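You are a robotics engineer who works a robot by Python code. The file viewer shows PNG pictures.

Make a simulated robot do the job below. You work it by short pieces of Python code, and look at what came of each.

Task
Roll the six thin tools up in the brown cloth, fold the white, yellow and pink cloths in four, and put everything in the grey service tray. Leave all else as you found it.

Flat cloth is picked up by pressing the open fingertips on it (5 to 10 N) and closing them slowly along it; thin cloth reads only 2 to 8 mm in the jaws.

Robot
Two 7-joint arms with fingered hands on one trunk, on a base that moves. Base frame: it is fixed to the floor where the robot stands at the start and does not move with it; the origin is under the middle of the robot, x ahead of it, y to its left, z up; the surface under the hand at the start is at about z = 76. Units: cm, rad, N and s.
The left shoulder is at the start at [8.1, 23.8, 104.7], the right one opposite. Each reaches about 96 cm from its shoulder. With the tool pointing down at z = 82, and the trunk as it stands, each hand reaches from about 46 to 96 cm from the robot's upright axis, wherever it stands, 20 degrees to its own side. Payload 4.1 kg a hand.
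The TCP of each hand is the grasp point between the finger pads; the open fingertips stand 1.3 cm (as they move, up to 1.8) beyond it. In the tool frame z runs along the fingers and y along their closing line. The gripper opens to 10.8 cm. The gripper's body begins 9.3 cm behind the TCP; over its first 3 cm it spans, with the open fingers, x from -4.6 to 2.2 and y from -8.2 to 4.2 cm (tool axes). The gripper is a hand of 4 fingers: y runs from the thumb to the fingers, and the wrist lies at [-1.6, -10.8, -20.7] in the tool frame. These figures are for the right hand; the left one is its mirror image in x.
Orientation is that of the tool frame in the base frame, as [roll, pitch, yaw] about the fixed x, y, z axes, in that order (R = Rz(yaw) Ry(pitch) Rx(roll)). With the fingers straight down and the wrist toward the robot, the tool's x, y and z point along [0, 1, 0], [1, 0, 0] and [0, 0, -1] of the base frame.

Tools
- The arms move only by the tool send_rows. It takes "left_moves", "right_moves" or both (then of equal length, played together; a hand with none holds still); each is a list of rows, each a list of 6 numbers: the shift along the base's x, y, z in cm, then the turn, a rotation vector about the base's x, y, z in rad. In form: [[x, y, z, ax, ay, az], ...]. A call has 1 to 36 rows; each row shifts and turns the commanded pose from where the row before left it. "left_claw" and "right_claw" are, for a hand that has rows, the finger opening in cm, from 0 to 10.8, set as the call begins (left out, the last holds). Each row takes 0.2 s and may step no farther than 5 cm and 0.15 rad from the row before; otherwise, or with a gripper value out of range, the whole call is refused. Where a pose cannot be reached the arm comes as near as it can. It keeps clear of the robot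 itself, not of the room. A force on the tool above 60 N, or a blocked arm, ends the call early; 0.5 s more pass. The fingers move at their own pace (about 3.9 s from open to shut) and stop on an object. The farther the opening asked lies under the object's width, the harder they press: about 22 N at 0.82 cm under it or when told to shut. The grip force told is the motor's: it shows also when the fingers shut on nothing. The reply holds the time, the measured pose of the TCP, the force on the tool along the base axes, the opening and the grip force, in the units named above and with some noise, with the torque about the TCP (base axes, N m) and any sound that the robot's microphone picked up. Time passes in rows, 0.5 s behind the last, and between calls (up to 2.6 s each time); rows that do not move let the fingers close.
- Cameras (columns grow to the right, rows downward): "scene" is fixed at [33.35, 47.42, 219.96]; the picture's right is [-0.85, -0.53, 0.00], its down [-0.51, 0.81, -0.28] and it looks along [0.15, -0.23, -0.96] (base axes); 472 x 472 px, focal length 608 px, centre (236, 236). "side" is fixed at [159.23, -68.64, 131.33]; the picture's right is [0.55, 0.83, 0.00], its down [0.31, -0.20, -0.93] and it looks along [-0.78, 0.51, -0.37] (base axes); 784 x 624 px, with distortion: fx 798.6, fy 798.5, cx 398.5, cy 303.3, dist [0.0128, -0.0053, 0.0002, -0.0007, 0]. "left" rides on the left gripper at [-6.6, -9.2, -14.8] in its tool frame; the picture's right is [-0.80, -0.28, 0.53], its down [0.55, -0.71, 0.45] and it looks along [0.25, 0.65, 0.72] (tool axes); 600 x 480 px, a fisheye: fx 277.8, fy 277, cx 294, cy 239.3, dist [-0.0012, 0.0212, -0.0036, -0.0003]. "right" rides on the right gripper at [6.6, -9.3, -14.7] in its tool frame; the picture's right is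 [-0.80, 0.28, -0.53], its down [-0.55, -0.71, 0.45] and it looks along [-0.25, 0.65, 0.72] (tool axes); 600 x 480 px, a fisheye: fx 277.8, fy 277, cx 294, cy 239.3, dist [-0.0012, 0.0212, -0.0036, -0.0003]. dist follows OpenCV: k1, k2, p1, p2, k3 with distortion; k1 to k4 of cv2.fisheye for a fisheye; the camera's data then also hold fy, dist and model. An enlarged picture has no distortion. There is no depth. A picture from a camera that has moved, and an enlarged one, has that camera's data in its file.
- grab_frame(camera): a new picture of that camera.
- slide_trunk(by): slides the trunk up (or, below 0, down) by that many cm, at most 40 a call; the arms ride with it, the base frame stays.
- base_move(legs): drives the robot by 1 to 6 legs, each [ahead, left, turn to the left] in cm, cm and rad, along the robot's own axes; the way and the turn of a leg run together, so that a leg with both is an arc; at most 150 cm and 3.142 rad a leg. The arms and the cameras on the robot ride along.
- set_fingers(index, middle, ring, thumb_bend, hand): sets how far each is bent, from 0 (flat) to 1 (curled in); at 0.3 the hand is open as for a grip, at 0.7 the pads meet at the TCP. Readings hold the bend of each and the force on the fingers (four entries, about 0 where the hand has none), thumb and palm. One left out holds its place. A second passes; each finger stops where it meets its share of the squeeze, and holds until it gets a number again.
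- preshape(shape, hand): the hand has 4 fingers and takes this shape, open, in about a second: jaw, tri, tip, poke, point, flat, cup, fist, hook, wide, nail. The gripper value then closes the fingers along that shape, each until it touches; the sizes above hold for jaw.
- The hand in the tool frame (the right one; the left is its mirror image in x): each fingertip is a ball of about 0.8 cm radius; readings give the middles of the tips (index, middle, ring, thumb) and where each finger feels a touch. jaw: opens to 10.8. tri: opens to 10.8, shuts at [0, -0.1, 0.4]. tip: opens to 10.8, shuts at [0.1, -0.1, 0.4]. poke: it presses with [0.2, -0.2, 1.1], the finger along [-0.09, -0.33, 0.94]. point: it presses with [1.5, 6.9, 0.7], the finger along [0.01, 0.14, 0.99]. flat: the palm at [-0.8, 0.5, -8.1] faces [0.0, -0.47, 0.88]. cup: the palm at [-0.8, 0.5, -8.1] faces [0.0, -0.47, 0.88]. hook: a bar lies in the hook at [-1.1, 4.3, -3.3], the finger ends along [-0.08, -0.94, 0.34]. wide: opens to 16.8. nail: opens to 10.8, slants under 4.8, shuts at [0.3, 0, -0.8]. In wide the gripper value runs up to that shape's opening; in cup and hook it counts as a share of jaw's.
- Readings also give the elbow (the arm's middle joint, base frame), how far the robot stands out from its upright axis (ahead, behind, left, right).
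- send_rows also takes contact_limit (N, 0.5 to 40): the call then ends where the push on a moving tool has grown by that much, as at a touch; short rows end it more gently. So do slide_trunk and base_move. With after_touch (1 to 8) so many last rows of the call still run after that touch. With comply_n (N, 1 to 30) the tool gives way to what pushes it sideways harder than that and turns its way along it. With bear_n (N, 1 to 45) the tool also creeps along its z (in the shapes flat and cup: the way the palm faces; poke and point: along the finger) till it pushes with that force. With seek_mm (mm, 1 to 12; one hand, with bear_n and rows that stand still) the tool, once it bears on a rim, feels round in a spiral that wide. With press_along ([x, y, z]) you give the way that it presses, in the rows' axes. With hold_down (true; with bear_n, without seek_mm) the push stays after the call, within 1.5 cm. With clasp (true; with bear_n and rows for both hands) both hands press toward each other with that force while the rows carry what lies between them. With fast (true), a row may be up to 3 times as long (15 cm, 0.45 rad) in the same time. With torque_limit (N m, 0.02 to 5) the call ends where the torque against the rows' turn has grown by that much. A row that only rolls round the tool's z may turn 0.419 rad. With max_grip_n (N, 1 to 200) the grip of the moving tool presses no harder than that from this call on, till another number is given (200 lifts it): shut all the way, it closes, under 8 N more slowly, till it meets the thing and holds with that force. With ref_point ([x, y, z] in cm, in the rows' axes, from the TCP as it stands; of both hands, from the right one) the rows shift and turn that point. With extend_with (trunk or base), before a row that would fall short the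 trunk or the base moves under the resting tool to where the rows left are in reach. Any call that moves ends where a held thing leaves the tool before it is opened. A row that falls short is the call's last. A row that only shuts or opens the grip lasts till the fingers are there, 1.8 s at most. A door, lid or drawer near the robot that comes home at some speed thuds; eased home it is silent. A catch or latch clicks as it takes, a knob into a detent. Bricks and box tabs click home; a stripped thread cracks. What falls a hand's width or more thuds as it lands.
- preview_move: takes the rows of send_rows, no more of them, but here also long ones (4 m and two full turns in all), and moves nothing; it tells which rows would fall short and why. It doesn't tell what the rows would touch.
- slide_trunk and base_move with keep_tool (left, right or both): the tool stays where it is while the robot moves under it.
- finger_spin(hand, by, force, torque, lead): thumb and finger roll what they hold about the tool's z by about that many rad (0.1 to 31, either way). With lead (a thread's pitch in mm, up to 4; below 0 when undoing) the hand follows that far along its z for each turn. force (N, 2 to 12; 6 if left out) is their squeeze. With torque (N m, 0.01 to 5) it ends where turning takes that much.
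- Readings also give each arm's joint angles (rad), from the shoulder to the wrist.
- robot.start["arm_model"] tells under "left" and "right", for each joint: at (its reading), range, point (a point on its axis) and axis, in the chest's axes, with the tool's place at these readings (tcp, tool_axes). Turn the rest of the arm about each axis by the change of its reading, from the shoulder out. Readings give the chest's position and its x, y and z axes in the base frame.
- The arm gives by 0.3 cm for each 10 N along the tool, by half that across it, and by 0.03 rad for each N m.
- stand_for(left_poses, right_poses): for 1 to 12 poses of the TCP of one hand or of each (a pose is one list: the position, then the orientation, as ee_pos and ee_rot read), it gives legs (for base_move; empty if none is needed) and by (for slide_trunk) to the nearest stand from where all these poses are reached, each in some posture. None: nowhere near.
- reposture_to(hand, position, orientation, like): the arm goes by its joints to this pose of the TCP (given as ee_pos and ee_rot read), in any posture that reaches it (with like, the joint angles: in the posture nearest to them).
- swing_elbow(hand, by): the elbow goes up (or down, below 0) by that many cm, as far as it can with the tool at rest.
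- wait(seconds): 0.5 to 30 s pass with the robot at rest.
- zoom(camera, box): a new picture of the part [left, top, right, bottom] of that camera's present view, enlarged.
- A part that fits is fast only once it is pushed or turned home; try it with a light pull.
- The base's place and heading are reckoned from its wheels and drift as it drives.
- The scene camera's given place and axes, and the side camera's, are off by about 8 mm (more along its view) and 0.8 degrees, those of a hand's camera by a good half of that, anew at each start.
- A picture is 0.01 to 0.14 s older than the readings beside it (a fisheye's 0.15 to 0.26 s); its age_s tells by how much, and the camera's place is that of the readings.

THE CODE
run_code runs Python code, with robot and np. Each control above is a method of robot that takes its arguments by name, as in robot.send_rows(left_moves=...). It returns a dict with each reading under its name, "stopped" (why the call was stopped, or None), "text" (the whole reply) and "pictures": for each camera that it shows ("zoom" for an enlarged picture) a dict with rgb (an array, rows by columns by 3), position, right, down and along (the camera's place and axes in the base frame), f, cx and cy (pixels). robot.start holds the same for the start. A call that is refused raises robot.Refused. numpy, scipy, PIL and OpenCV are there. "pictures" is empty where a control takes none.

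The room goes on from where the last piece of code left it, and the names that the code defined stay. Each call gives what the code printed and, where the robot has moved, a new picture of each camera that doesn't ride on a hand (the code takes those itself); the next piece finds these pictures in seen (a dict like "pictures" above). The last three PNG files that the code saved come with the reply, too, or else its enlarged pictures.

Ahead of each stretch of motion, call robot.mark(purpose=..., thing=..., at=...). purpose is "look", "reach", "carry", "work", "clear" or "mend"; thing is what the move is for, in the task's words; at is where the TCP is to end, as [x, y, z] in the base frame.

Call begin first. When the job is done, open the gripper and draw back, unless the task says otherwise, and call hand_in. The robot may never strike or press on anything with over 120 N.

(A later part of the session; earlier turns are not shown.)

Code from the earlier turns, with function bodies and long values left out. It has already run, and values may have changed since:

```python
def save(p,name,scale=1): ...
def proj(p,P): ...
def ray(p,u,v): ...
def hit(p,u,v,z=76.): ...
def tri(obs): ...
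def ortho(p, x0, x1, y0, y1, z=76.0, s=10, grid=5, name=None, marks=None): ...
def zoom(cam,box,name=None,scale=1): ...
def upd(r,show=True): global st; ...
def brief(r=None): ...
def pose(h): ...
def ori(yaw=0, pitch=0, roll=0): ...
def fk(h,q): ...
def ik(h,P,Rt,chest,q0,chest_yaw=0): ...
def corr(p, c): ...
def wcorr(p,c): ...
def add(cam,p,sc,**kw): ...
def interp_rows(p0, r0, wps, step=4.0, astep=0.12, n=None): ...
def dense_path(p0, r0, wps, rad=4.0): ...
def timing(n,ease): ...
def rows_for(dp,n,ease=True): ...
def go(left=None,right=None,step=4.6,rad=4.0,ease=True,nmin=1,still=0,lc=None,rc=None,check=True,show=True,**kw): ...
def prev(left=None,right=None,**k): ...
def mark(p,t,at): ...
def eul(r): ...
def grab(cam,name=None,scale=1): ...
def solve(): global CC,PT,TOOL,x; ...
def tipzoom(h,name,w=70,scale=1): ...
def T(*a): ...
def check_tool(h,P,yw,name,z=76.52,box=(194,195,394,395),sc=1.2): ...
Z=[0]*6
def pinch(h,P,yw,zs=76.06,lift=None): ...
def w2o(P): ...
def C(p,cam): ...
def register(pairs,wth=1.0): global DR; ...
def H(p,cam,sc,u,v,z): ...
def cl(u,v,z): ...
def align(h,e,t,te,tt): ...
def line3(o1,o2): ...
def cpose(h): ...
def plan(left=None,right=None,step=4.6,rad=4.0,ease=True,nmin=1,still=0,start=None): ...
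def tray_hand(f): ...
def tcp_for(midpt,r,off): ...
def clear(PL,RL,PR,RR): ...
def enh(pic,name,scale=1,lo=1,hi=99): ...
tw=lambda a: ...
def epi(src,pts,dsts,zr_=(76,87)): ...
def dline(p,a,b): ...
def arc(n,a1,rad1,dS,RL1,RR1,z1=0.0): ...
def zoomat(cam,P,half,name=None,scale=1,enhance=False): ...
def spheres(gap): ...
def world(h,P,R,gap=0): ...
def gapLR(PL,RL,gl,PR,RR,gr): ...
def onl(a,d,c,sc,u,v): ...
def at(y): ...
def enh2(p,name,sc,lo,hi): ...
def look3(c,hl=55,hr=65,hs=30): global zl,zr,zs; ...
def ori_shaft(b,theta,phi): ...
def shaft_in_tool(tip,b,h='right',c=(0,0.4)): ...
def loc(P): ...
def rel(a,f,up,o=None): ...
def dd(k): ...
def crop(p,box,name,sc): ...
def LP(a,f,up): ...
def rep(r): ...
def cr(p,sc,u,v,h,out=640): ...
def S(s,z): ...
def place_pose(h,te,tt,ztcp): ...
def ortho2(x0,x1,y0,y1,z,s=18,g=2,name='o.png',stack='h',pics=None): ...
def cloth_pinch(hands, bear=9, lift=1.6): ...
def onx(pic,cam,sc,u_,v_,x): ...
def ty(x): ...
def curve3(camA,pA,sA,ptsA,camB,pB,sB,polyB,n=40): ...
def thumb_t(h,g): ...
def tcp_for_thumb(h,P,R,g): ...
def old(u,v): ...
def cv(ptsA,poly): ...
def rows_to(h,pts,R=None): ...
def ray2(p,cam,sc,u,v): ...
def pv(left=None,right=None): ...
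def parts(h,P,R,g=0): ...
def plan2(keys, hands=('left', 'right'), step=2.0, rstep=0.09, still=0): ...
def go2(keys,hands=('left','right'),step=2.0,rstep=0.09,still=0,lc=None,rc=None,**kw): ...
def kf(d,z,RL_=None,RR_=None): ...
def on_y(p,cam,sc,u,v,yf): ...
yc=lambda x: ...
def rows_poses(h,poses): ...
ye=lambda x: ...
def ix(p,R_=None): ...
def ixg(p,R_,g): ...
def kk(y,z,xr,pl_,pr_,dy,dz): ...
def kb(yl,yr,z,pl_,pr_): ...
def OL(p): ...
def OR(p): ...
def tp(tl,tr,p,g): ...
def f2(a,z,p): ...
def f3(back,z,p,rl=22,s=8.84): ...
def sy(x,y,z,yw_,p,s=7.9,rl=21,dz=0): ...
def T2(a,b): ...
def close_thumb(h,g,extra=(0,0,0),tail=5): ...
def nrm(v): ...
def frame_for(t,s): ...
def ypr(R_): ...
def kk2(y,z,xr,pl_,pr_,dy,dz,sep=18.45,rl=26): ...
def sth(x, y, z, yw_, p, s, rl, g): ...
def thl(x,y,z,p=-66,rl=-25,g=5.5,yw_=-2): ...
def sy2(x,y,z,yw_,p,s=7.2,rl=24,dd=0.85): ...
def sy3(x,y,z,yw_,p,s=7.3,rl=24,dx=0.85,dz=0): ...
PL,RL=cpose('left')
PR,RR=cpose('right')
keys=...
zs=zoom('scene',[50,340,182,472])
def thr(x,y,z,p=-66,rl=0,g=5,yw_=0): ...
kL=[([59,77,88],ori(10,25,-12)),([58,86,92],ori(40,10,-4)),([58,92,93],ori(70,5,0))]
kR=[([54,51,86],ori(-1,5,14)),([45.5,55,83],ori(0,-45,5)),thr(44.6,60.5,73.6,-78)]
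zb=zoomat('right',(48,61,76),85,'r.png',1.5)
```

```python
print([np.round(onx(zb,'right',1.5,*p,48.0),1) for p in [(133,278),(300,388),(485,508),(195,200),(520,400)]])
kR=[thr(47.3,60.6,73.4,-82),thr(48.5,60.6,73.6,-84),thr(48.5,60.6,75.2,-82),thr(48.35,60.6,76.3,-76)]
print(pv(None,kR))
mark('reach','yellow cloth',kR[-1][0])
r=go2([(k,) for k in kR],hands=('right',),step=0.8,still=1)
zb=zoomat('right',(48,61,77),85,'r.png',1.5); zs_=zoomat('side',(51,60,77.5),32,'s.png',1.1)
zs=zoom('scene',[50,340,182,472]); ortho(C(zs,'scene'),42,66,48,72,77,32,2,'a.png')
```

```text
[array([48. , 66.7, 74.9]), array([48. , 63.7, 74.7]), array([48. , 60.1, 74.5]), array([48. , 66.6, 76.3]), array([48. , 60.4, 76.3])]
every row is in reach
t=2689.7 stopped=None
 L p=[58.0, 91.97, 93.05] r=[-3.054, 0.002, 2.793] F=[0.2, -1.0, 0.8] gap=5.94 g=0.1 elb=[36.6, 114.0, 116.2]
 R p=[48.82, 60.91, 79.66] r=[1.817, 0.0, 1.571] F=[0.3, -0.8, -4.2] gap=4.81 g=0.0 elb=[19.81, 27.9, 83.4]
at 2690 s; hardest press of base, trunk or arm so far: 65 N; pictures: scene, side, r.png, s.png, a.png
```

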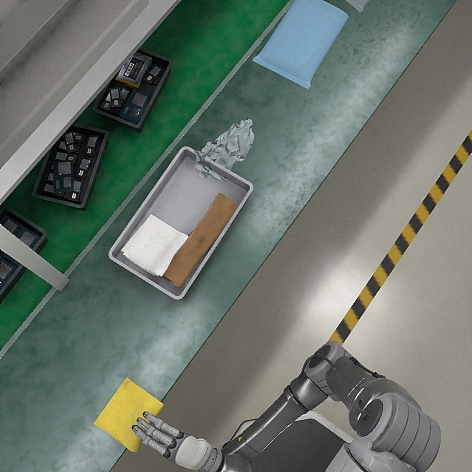

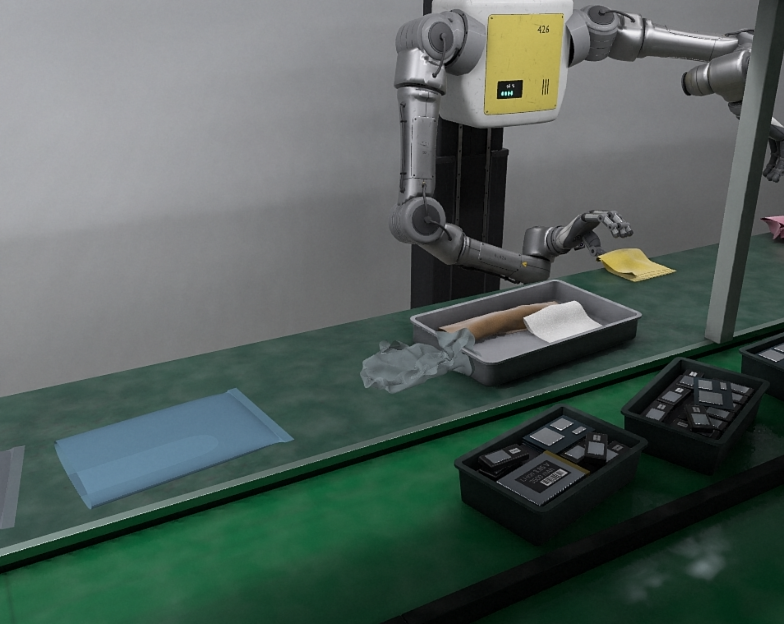

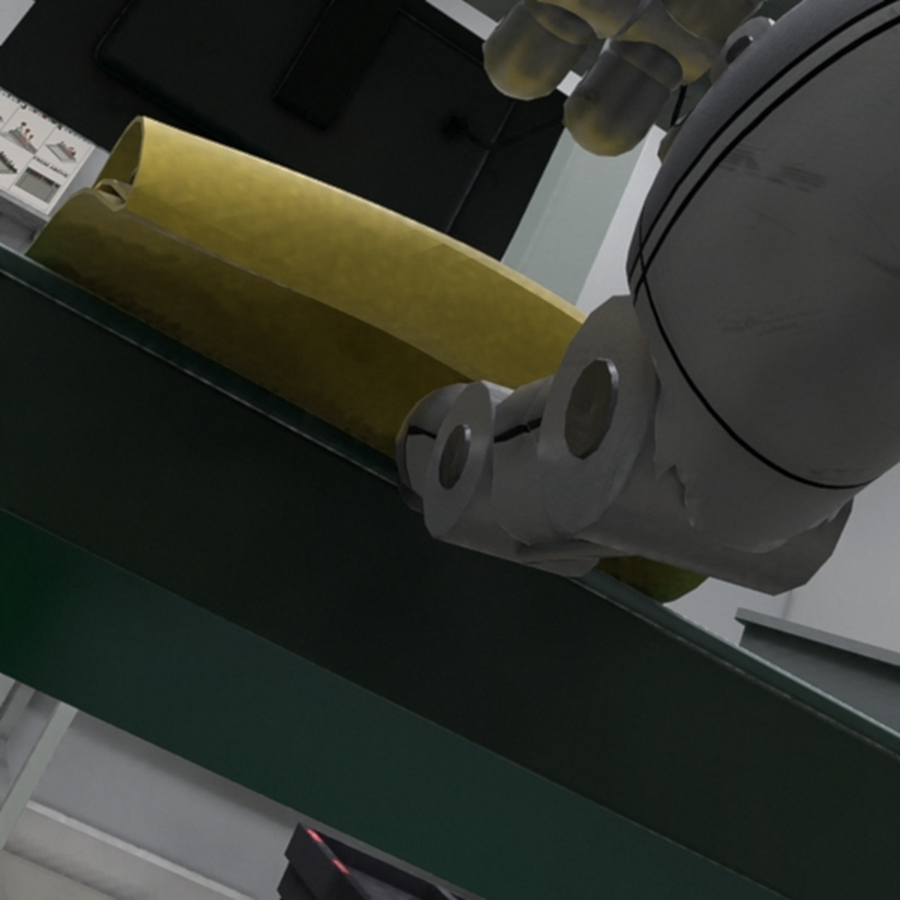

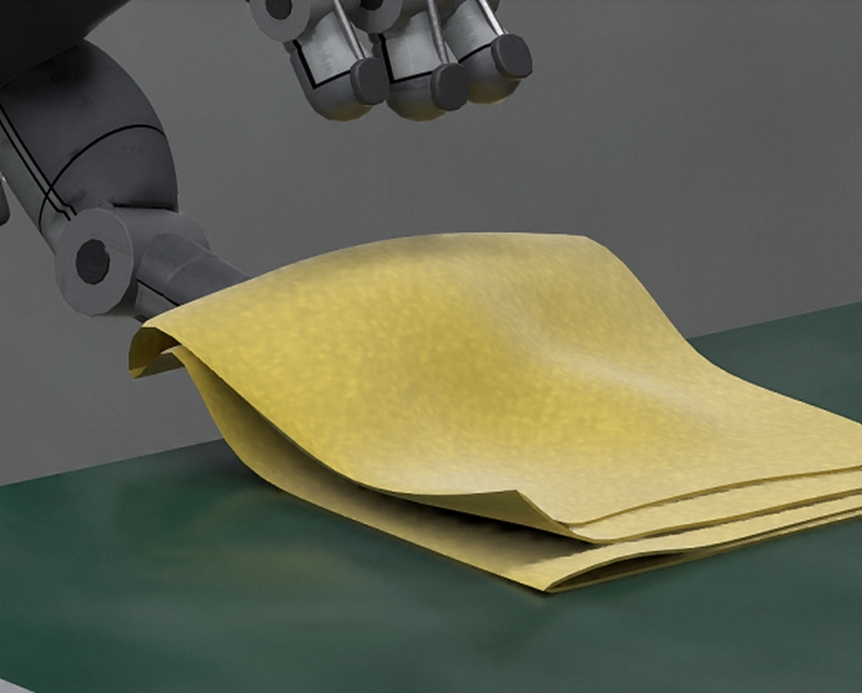

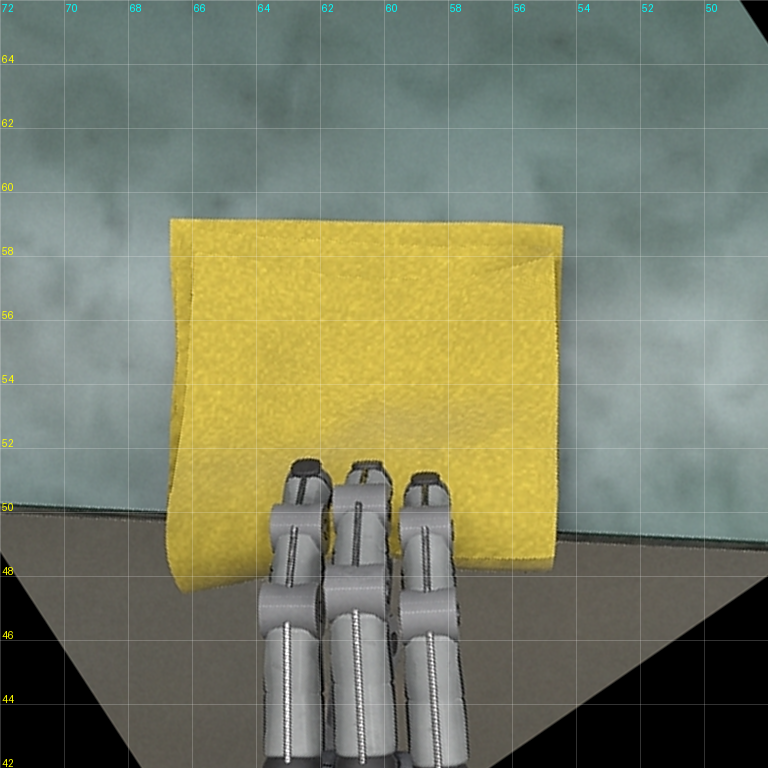

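```python
r=go2([(thr(48.55,60.6,76.8,-66),),(thr(49.0,60.6,77.1,-56),)],hands=('right',),step=0.8,still=0)
r=close_thumb('right',5,(0.2,0,0.1))
zb=zoomat('right',(48.5,61.5,77.5),85,'r.png',1.5); zs_=zoomat('side',(51,60,77.5),32,'s.png',1.1)
zs=zoom('scene',[50,340,182,472]); ortho(C(zs,'scene'),42,66,48,72,77,32,2,'a.png')
```

```text
t=2691.3 stopped=None
 L p=[58.0, 91.96, 93.06] r=[-3.054, 0.002, 2.793] F=[-0.1, -1.5, -0.9] gap=5.94 g=0.0 elb=[36.6, 114.0, 116.1]
 R p=[50.65, 60.84, 80.14] r=[2.162, 0.0, 1.571] F=[0.1, 0.1, -3.2] gap=4.81 g=0.1 elb=[18.5, 27.1, 83.1]
t=2694.6 stopped=None
 L p=[57.99, 91.97, 93.04] r=[-3.054, 0.002, 2.793] F=[0.0, -1.5, -0.6] gap=5.94 g=0.0 elb=[36.6, 114.0, 116.1]
 R p=[49.41, 60.51, 78.26] r=[2.161, -0.001, 1.572] F=[-0.9, 0.2, -0.2] gap=0.0 g=21.9 elb=[17.5, 26.8, 82.9]
[[0.87, 0.58, 0.49], [-1.03, 0.34, 0.62], [-2.66, -0.05, 0.2], [0.18, -1.02, 0.43]]
at 2695 s; hardest press of base, trunk or arm so far: 65 N; pictures: scene, side, r.png, s.png, a.png
```

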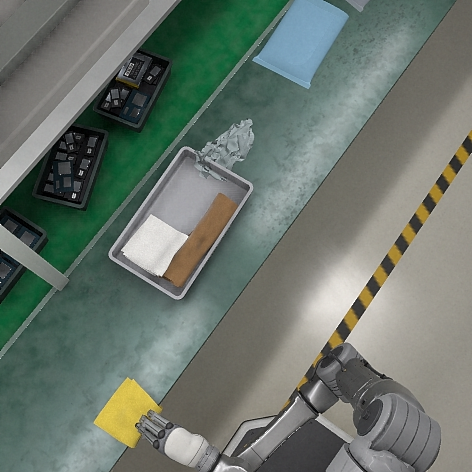

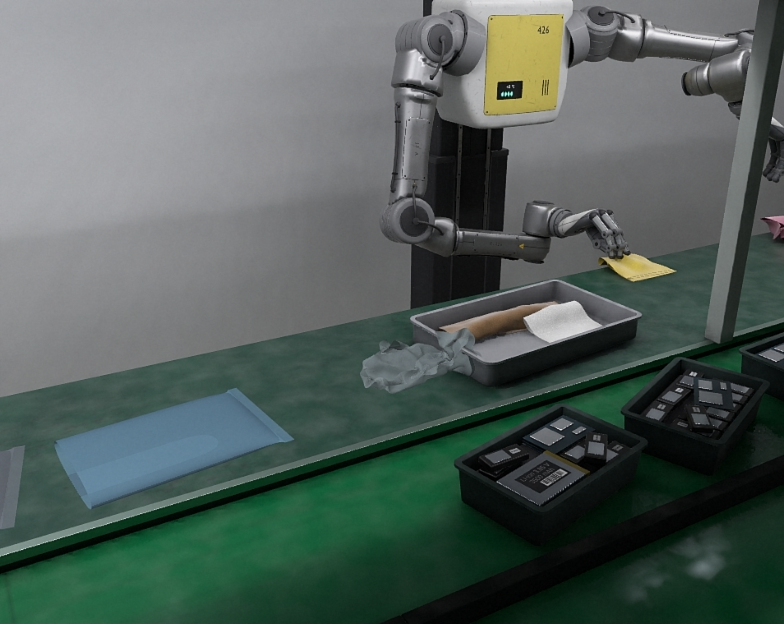

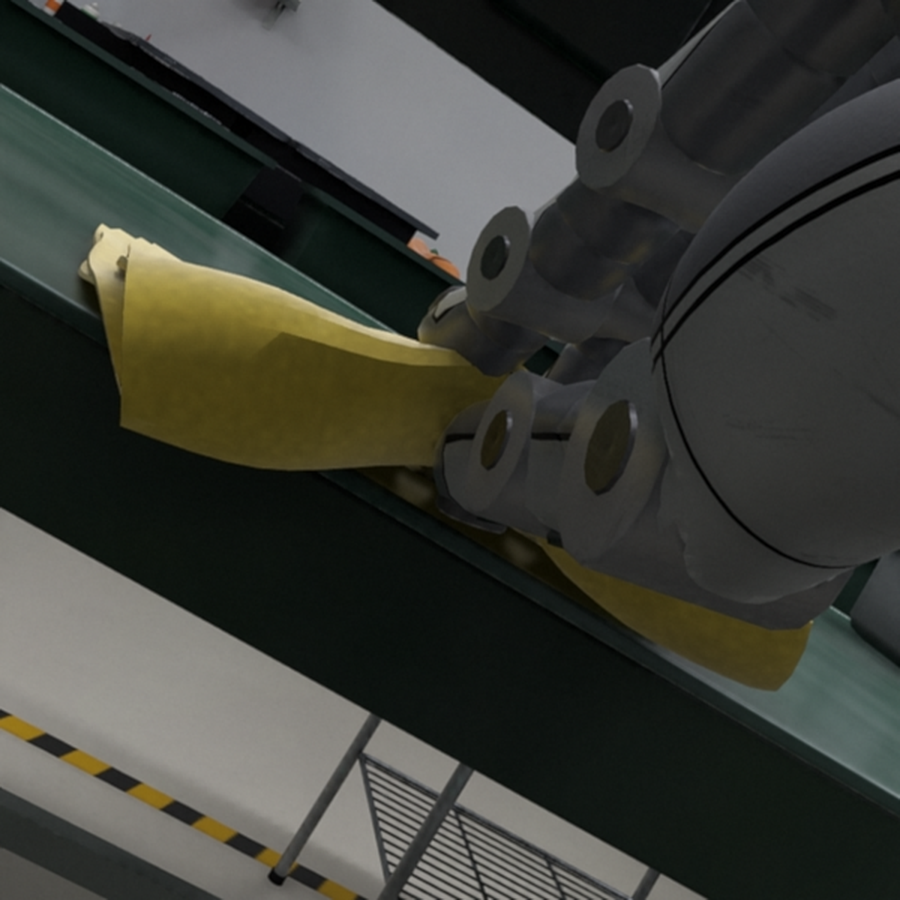

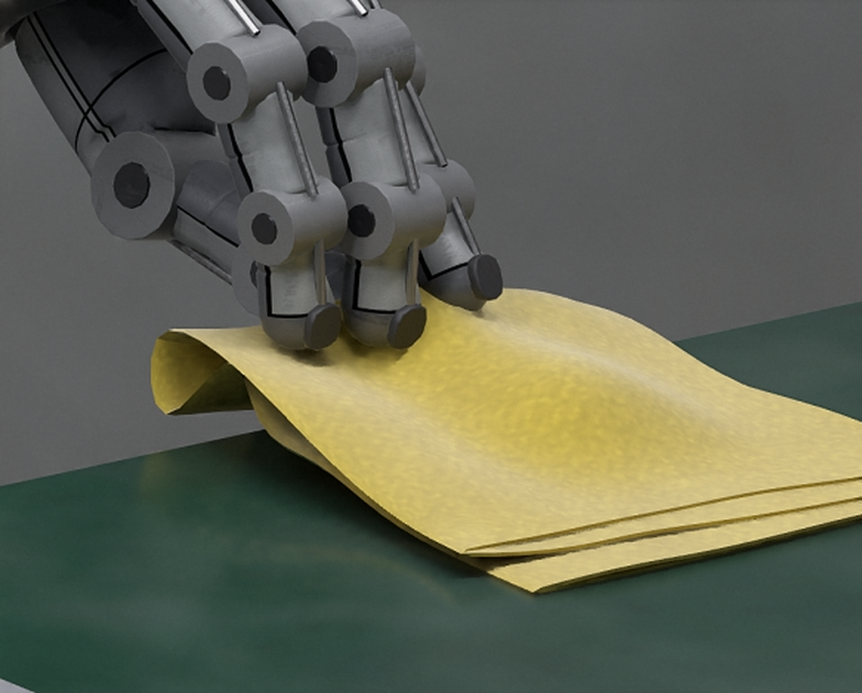

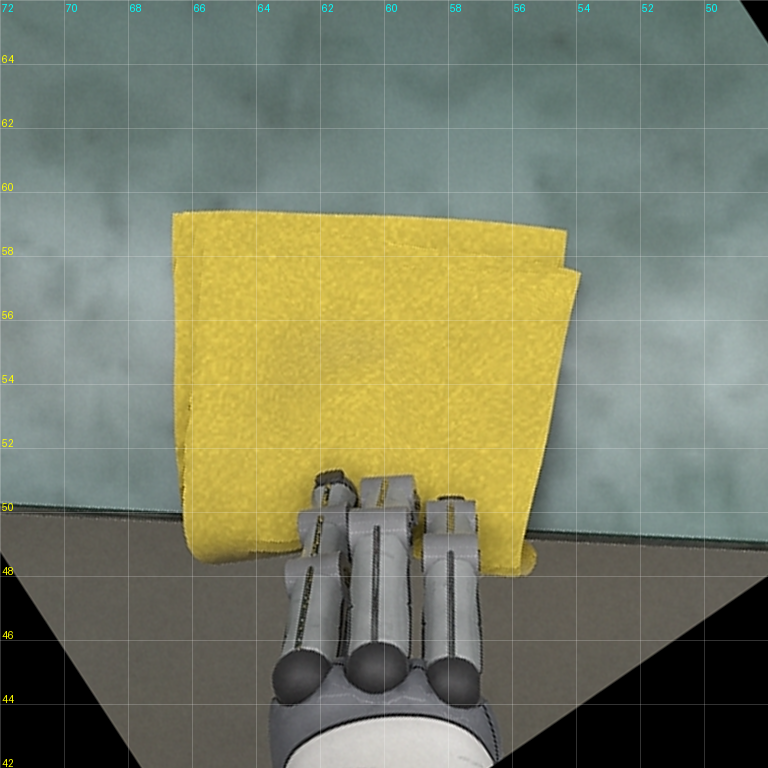

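```python
mark('mend','yellow cloth',[46,60.6,78])
PR,RR=cpose('right')
k=[thr(48.9,60.6,77.1,-58,g=2),thr(47.6,60.6,76.7,-62,g=4),thr(46.0,60.6,75.6,-66,g=5)]
r=go2([(x,) for x in k],hands=('right',),step=0.45,still=2,rc=5)
zb=zoomat('right',(48.5,61.5,77),85,'r.png',1.5); zs_=zoomat('side',(51,60,77.5),32,'s.png',1.1)
zs=zoom('scene',[50,340,182,472]); ortho(C(zs,'scene'),42,66,48,72,77,32,2,'a.png')
```

```text
t=2697.3 stopped=None
 L p=[58.0, 91.96, 93.05] r=[-3.054, 0.002, 2.793] F=[-0.2, -1.6, -0.4] gap=5.94 g=0.0 elb=[36.6, 114.0, 116.1]
 R p=[47.14, 60.82, 78.76] r=[1.995, 0.005, 1.57] F=[0.4, 0.2, -2.3] gap=4.98 g=0.0 elb=[17.1, 27.0, 82.8]
at 2697 s; hardest press of base, trunk or arm so far: 65 N; pictures: scene, side, r.png, s.png, a.png
```

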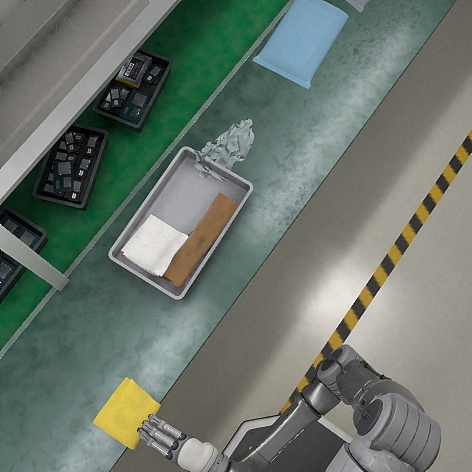

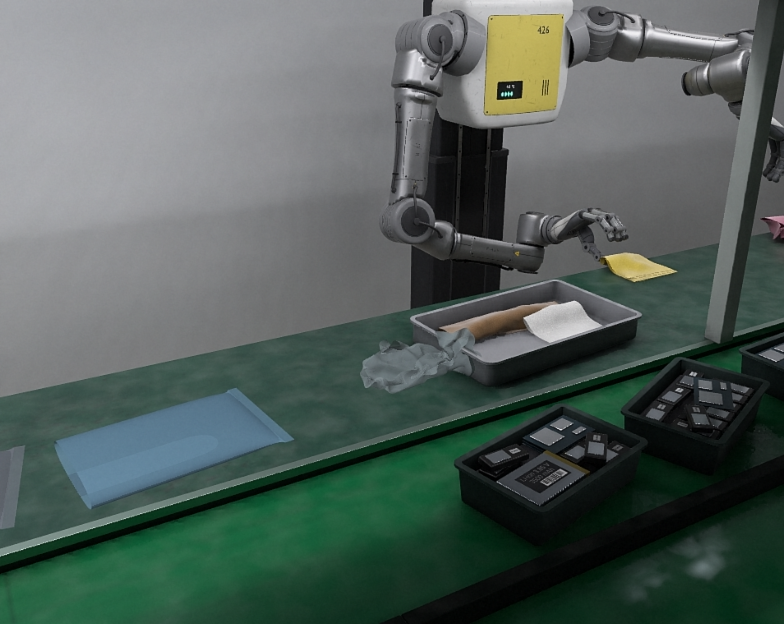

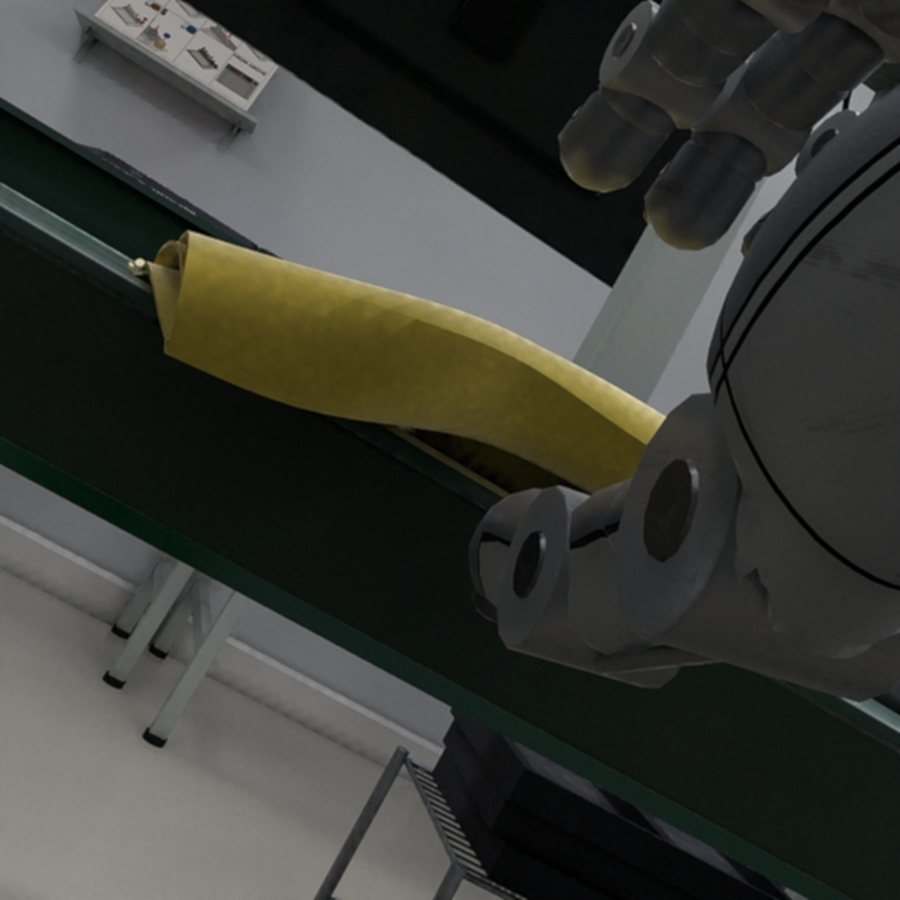

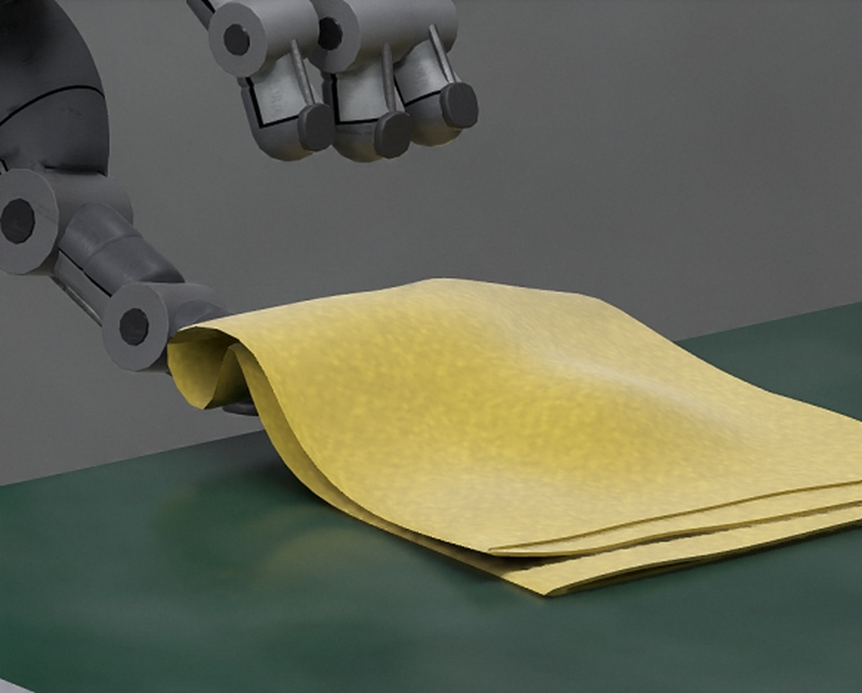

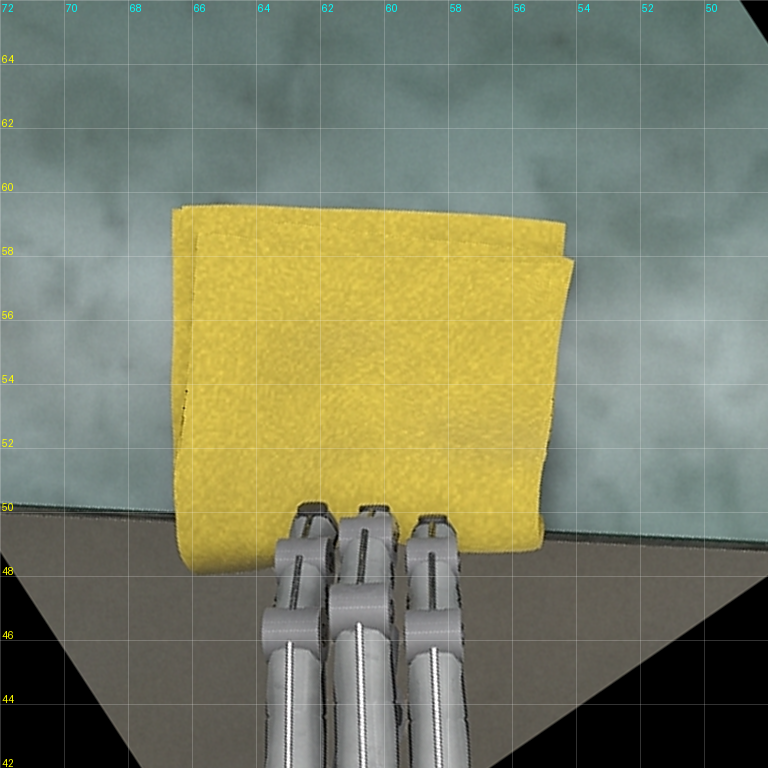

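```python
print([np.round(onx(zb,'right',1.5,*p,x),1) for p,x in [((165,352),48.8),((260,395),48.8),((345,418),49.0),((450,432),49.3),((560,475),49.4)]])
PR,RR=cpose('right')
kL=[([54,82,91],ori(35,-15,-15)),([46,72,83],ori(0,-55,-38)),thl(45.2,66.2,73.8,-80,-42,4)]
kR=[thr(45.8,60.2,75.8,-66,4),thr(45.5,59.8,76.4,-64,8),thr(45.3,59.6,77.0,-62,12)]
fin=(thl(48.6,65.2,77.6,-76,-42,4),thr(50.9,60.2,77.05,-62,12))
print([gapLR(*a,4,*b,5) for a,b in list(zip(kL,kR))+[fin]],pv(kL+[fin[0]],kR+[fin[1]]))
mark('mend','yellow cloth',kL[-1][0])
r=go2(list(zip(kL,kR)),step=2.6,rstep=0.13,lc=4,still=1)
za=zoomat('left',(49,62.5,76.5),80,'l.png',1.5); zb=zoomat('right',(49,62.5,76.5),80,'r.png',1.5)
```

```text
[array([48.8, 65.8, 75.3]), array([48.8, 64.4, 75.4]), array([49. , 63.1, 75.7]), array([49.3, 61.4, 76.3]), array([49.4, 59.4, 76.6])]
[(17.7, 6, 2), (9.0, 15, 15), (5.3, 0, 5), (4.1, 5, 6)] left hand would fall short: row 1 (row 1: joint 4, 6 at its end (1 is at the shoulder); short by 4.6 cm and 0.332 rad; another posture of the arm reaches the last pose; with extend_with the robot looks for a place from which the rows are in reach)
left fingertips at the last pose, as now bent (base frame): [[49.5, 64.3, 84.1], [50.8, 65.7, 83.9], [51.7, 67.2, 83.7], [48.5, 65.4, 76.7]]
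right fingertips at the last pose, as now bent (base frame): [[53.9, 61.4, 83.1], [54.3, 59.5, 82.9], [54.2, 57.7, 82.9], [51.0, 60.2, 77.1]]
PREVIEW: left hand would fall short: row 6, 7, 8 (row 6: joint 4, 6 at its end (1 is at the shoulder); short by 1.8 cm and 0.122 rad; another posture of the arm reaches the last pose; with extend_with the robot looks for a place from which the rows are in reach)
left fingertips at the last pose, as now bent (base frame): [[45.6, 65.3, 80.4], [46.9, 66.7, 80.3], [47.9, 68.2, 80.1], [45.1, 66.3, 72.9]]
right fingertips at the last pose, as now bent (base frame): [[48.3, 60.8, 83.0], [48.7, 58.9, 82.8], [48.6, 57.1, 82.8], [45.4, 59.6, 77.1]]
Traceback (most recent call last):
  File "code658", line 8, in <module>
    r=go2(list(zip(kL,kR)),step=2.6,rstep=0.13,lc=4,still=1)
  File "code544", line 19, in go2
    if 'fall short' in t: print('PREVIEW:',t); raise RuntimeError('out of reach')
                                               ^^^^^^^^^^^^^^^^^^^^^^^^^^^^^^^^^^
RuntimeError: out of reach
at 2697 s; hardest press of base, trunk or arm so far: 65 N; pictures: scene, side
```

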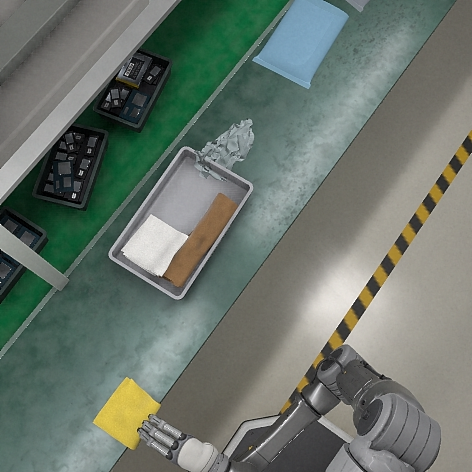

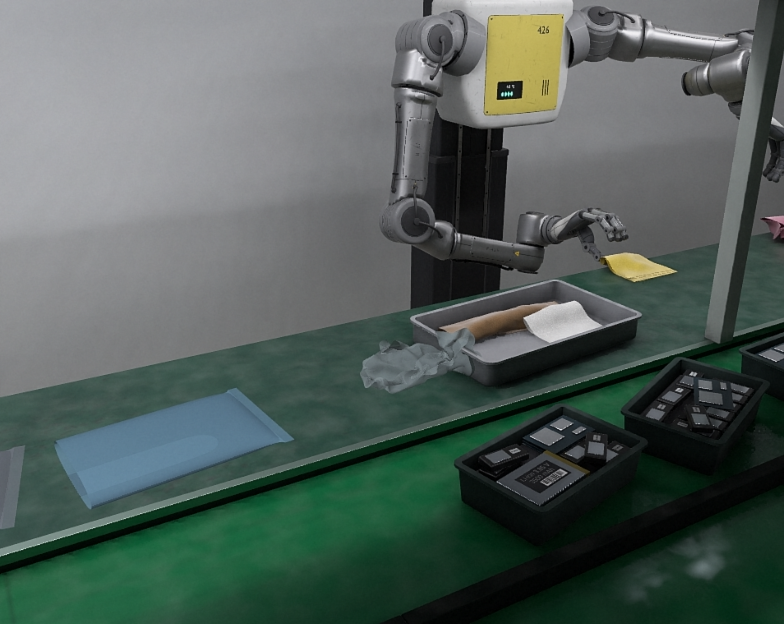

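```python
for via in [[([60,84,92],ori(25,-5,-10)),([50,73,85],ori(-5,-45,-30))],[([62,84,90],ori(10,-5,-10)),([50,73,84],ori(-8,-45,-30))]]:
    kL=via+[thl(45.2,66.2,73.8,-80,-42,4)]
    a=plan2(list(zip(kL,kR)),('left','right'),2.6,0.13,1); t=robot.preview_move(**a)['text']; print(t.split('\n')[0])
    if 'fall short' not in t: break
mark('mend','yellow cloth',kL[-1][0])
r=go2(list(zip(kL,kR)),step=2.6,rstep=0.13,lc=4,still=1)
za=zoomat('left',(49,62.5,76.5),80,'l.png',1.5); zb=zoomat('right',(49,62.5,76.5),80,'r.png',1.5)
```

```text
every row is in reach
t=2703.0 stopped=None
 L p=[45.36, 66.29, 76.65] r=[1.701, 0.116, 0.816] F=[4.2, 3.8, 1.6] gap=3.83 g=0.0 elb=[26.5, 105.9, 91.3]
 R p=[46.63, 59.79, 80.14] r=[2.043, -0.098, 1.751] F=[1.1, -0.3, -3.2] gap=4.98 g=0.0 elb=[18.6, 21.6, 84.9]
at 2703 s; hardest press of base, trunk or arm so far: 65 N; pictures: scene, side, l.png, r.png
```

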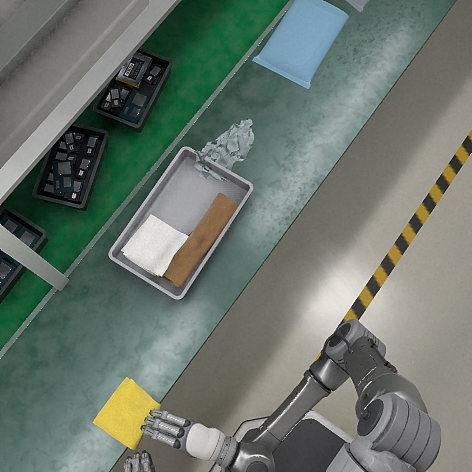

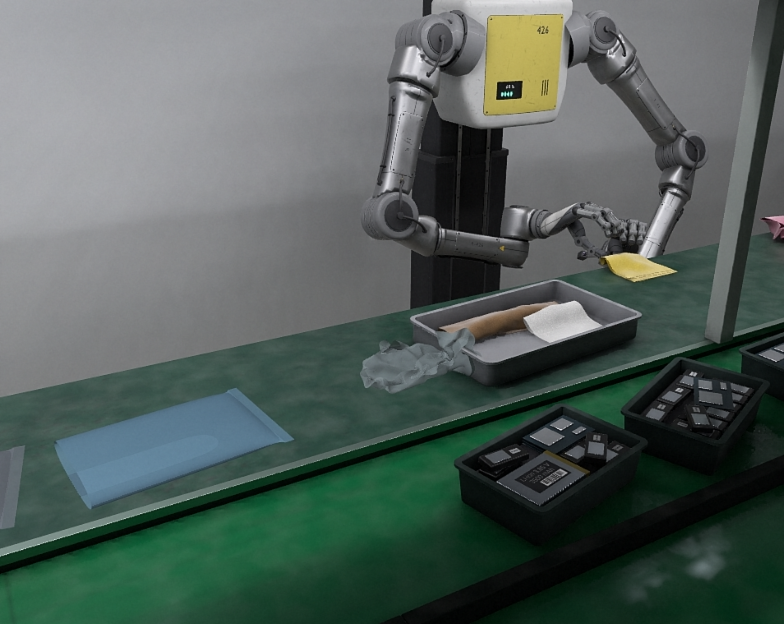

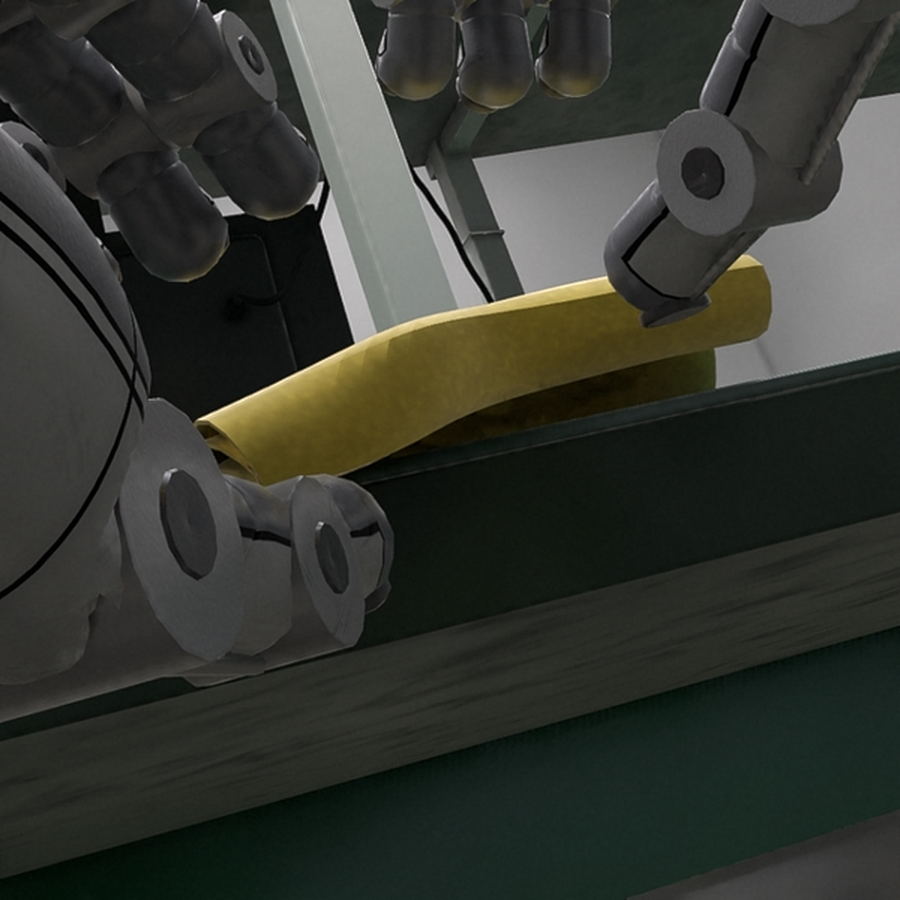

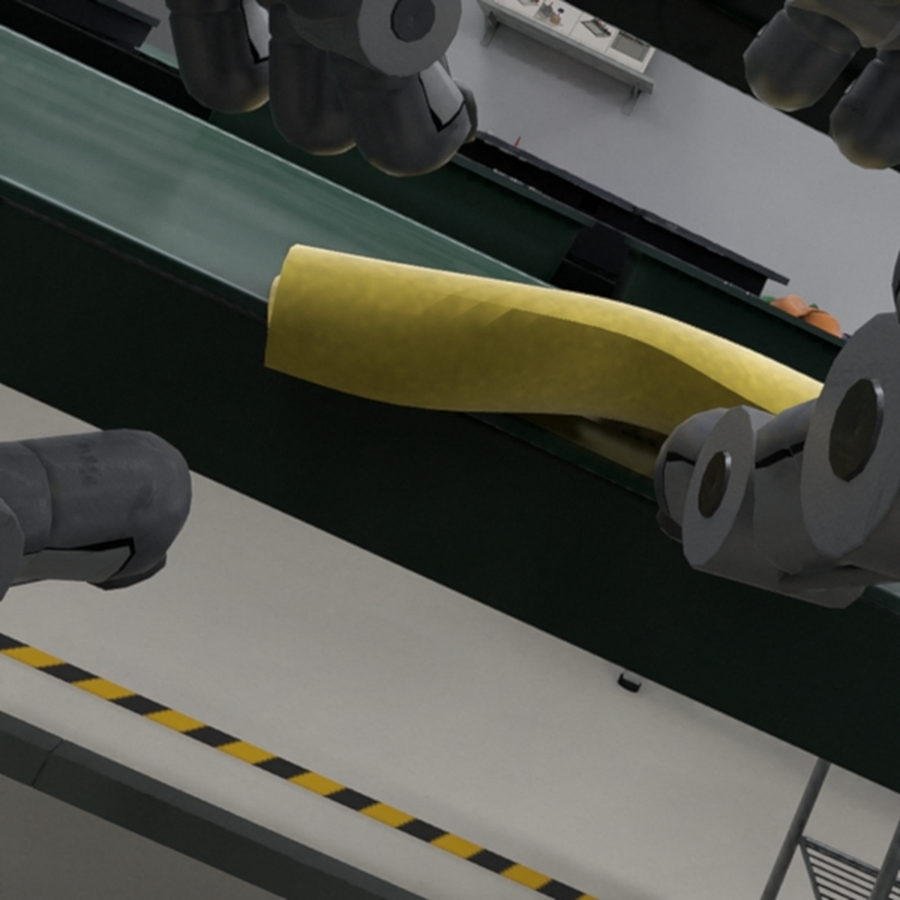

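```python
kL=[thl(47.6,65.2,74.0,-80,-42,4),thl(48.85,64.7,74.1,-80,-42,4),thl(48.85,64.7,75.4,-80,-42,4),thl(48.4,64.7,76.8,-80,-42,4),thl(48.0,64.7,78.0,-80,-42,4)]
mark('mend','yellow cloth',kL[-1][0])
r=go2([(k,) for k in kL],hands=('left',),step=0.7,still=1)
za=zoomat('left',(49,61.5,78),80,'l.png',1.5); zb=zoomat('right',(49,62.5,78),80,'r.png',1.5); zs_=zoomat('side',(51,60,77.5),32,'s.png',1.1)
```

```text
t=2706.2 stopped=None
 L p=[48.18, 64.73, 80.96] r=[1.701, 0.117, 0.809] F=[4.2, 4.3, 0.2] gap=3.84 g=0.1 elb=[28.5, 106.5, 92.9]
 R p=[46.63, 59.79, 80.14] r=[2.043, -0.098, 1.751] F=[1.0, -0.3, -3.2] gap=4.98 g=0.0 elb=[18.6, 21.6, 84.9]
at 2706 s; hardest press of base, trunk or arm so far: 65 N; pictures: scene, side, l.png, r.png, s.png
```

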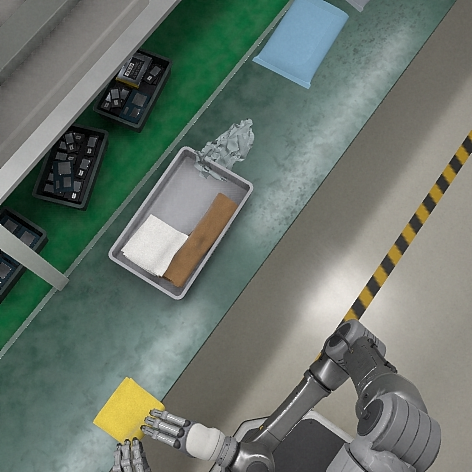

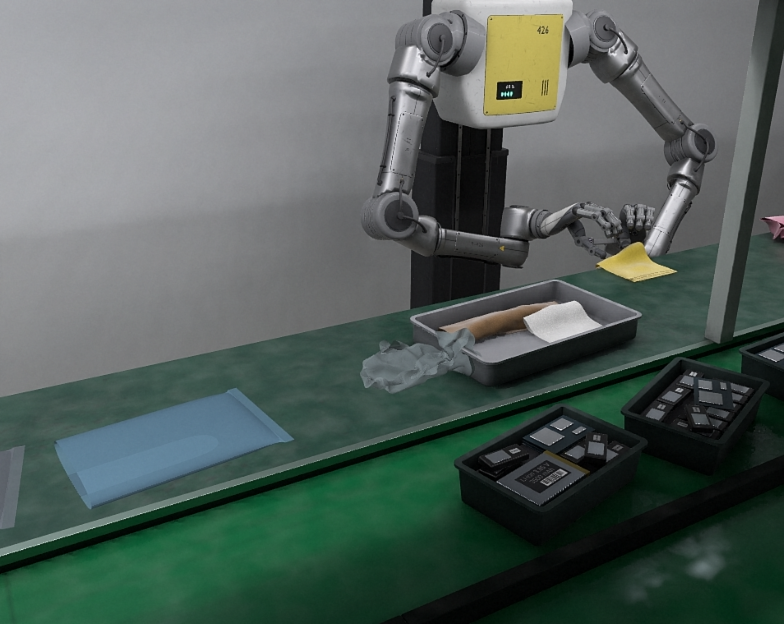

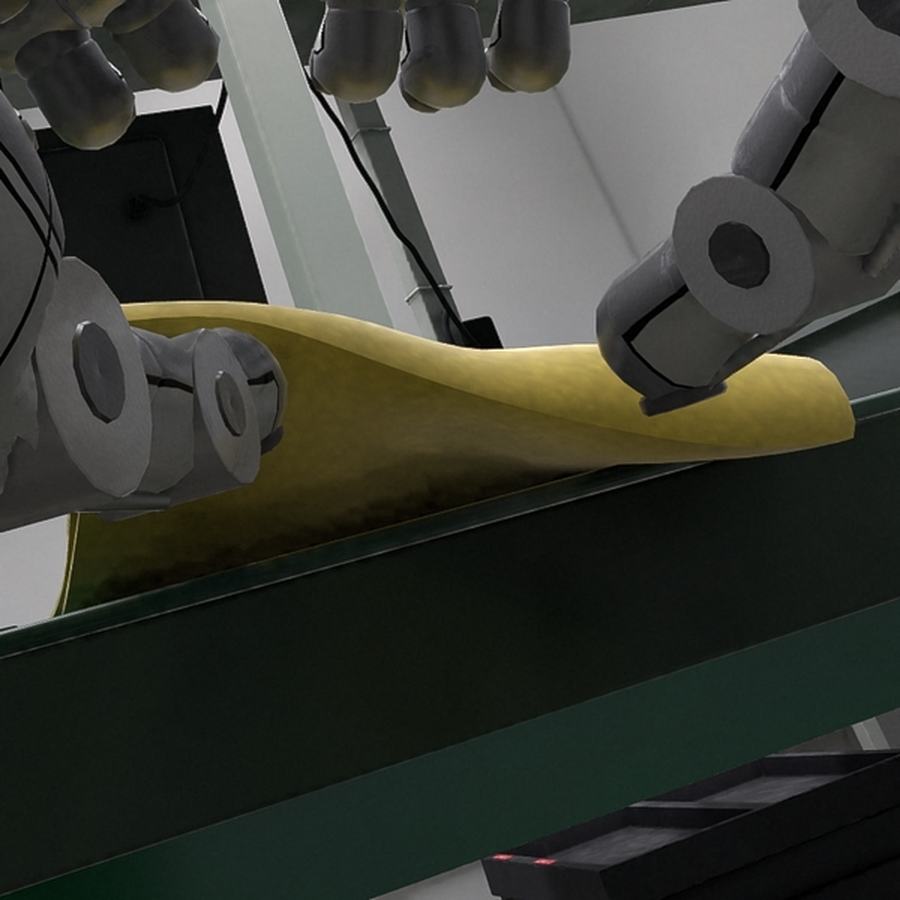

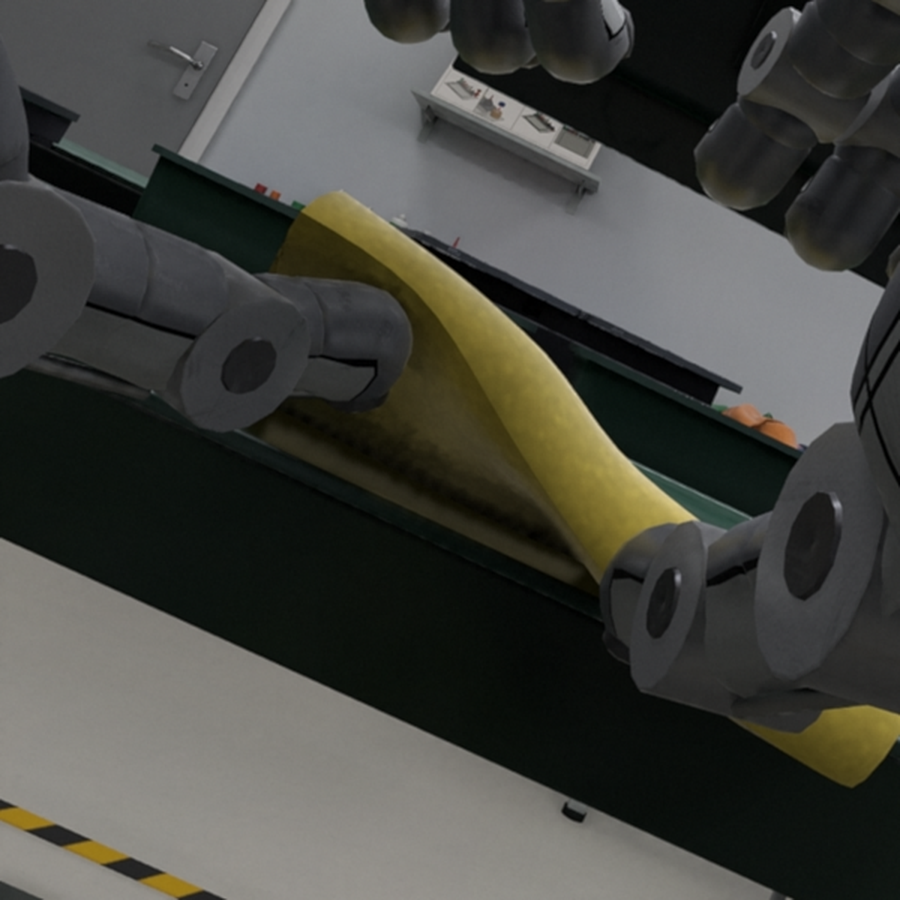

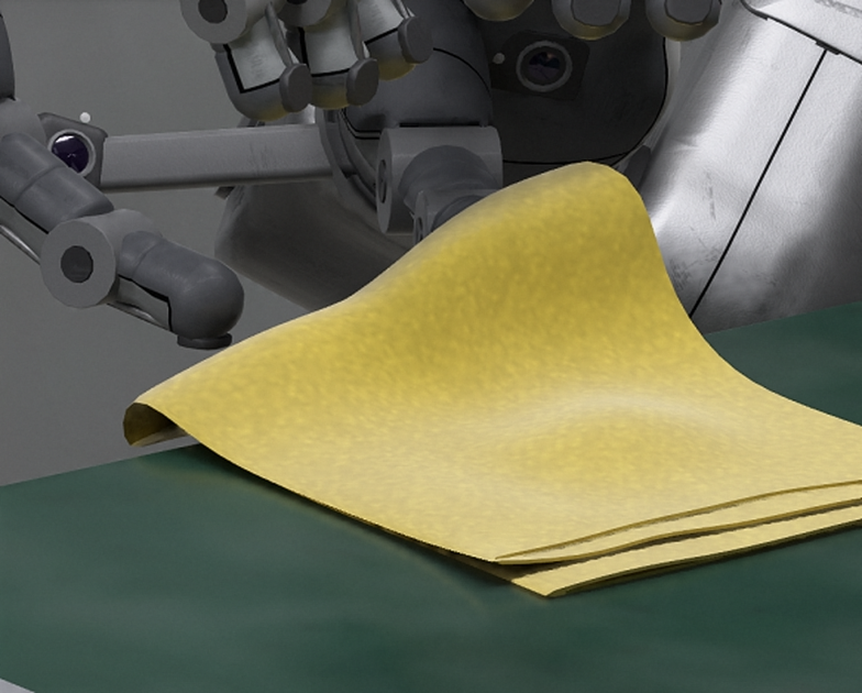

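```python
_=curve3('left',za,1.5,[(200,316),(260,325),(320,348),(385,375),(450,398),(520,415),(600,437)],'right',zb,1.5,[(300,215),(340,235),(380,262),(415,295),(440,325),(480,385),(520,455),(560,525),(600,583),(640,630)],400)
zs=zoom('scene',[50,340,182,472]); ortho(C(zs,'scene'),42,66,48,72,77.5,32,2,'a.png')
```

```text
(200, 316) (array([47.6, 64.8, 79. ]), 0.0, (386, 267))
(260, 325) (array([47.6, 64. , 78.8]), 0.0, (428, 311))
(320, 348) (array([47.7, 63.2, 78.3]), 0.0, (466, 364))
(385, 375) (array([47.7, 62.3, 77.8]), 0.0, (502, 424))
(450, 398) (array([47.6, 61.5, 77.2]), 0.0, (535, 482))
(520, 415) (array([47.2, 60.8, 76.8]), 0.0, (570, 540))
(600, 437) (array([47.2, 59.7, 76.3]), 0.0, (621, 607))
at 2706 s; hardest press of base, trunk or arm so far: 65 N; pictures: a.png
```

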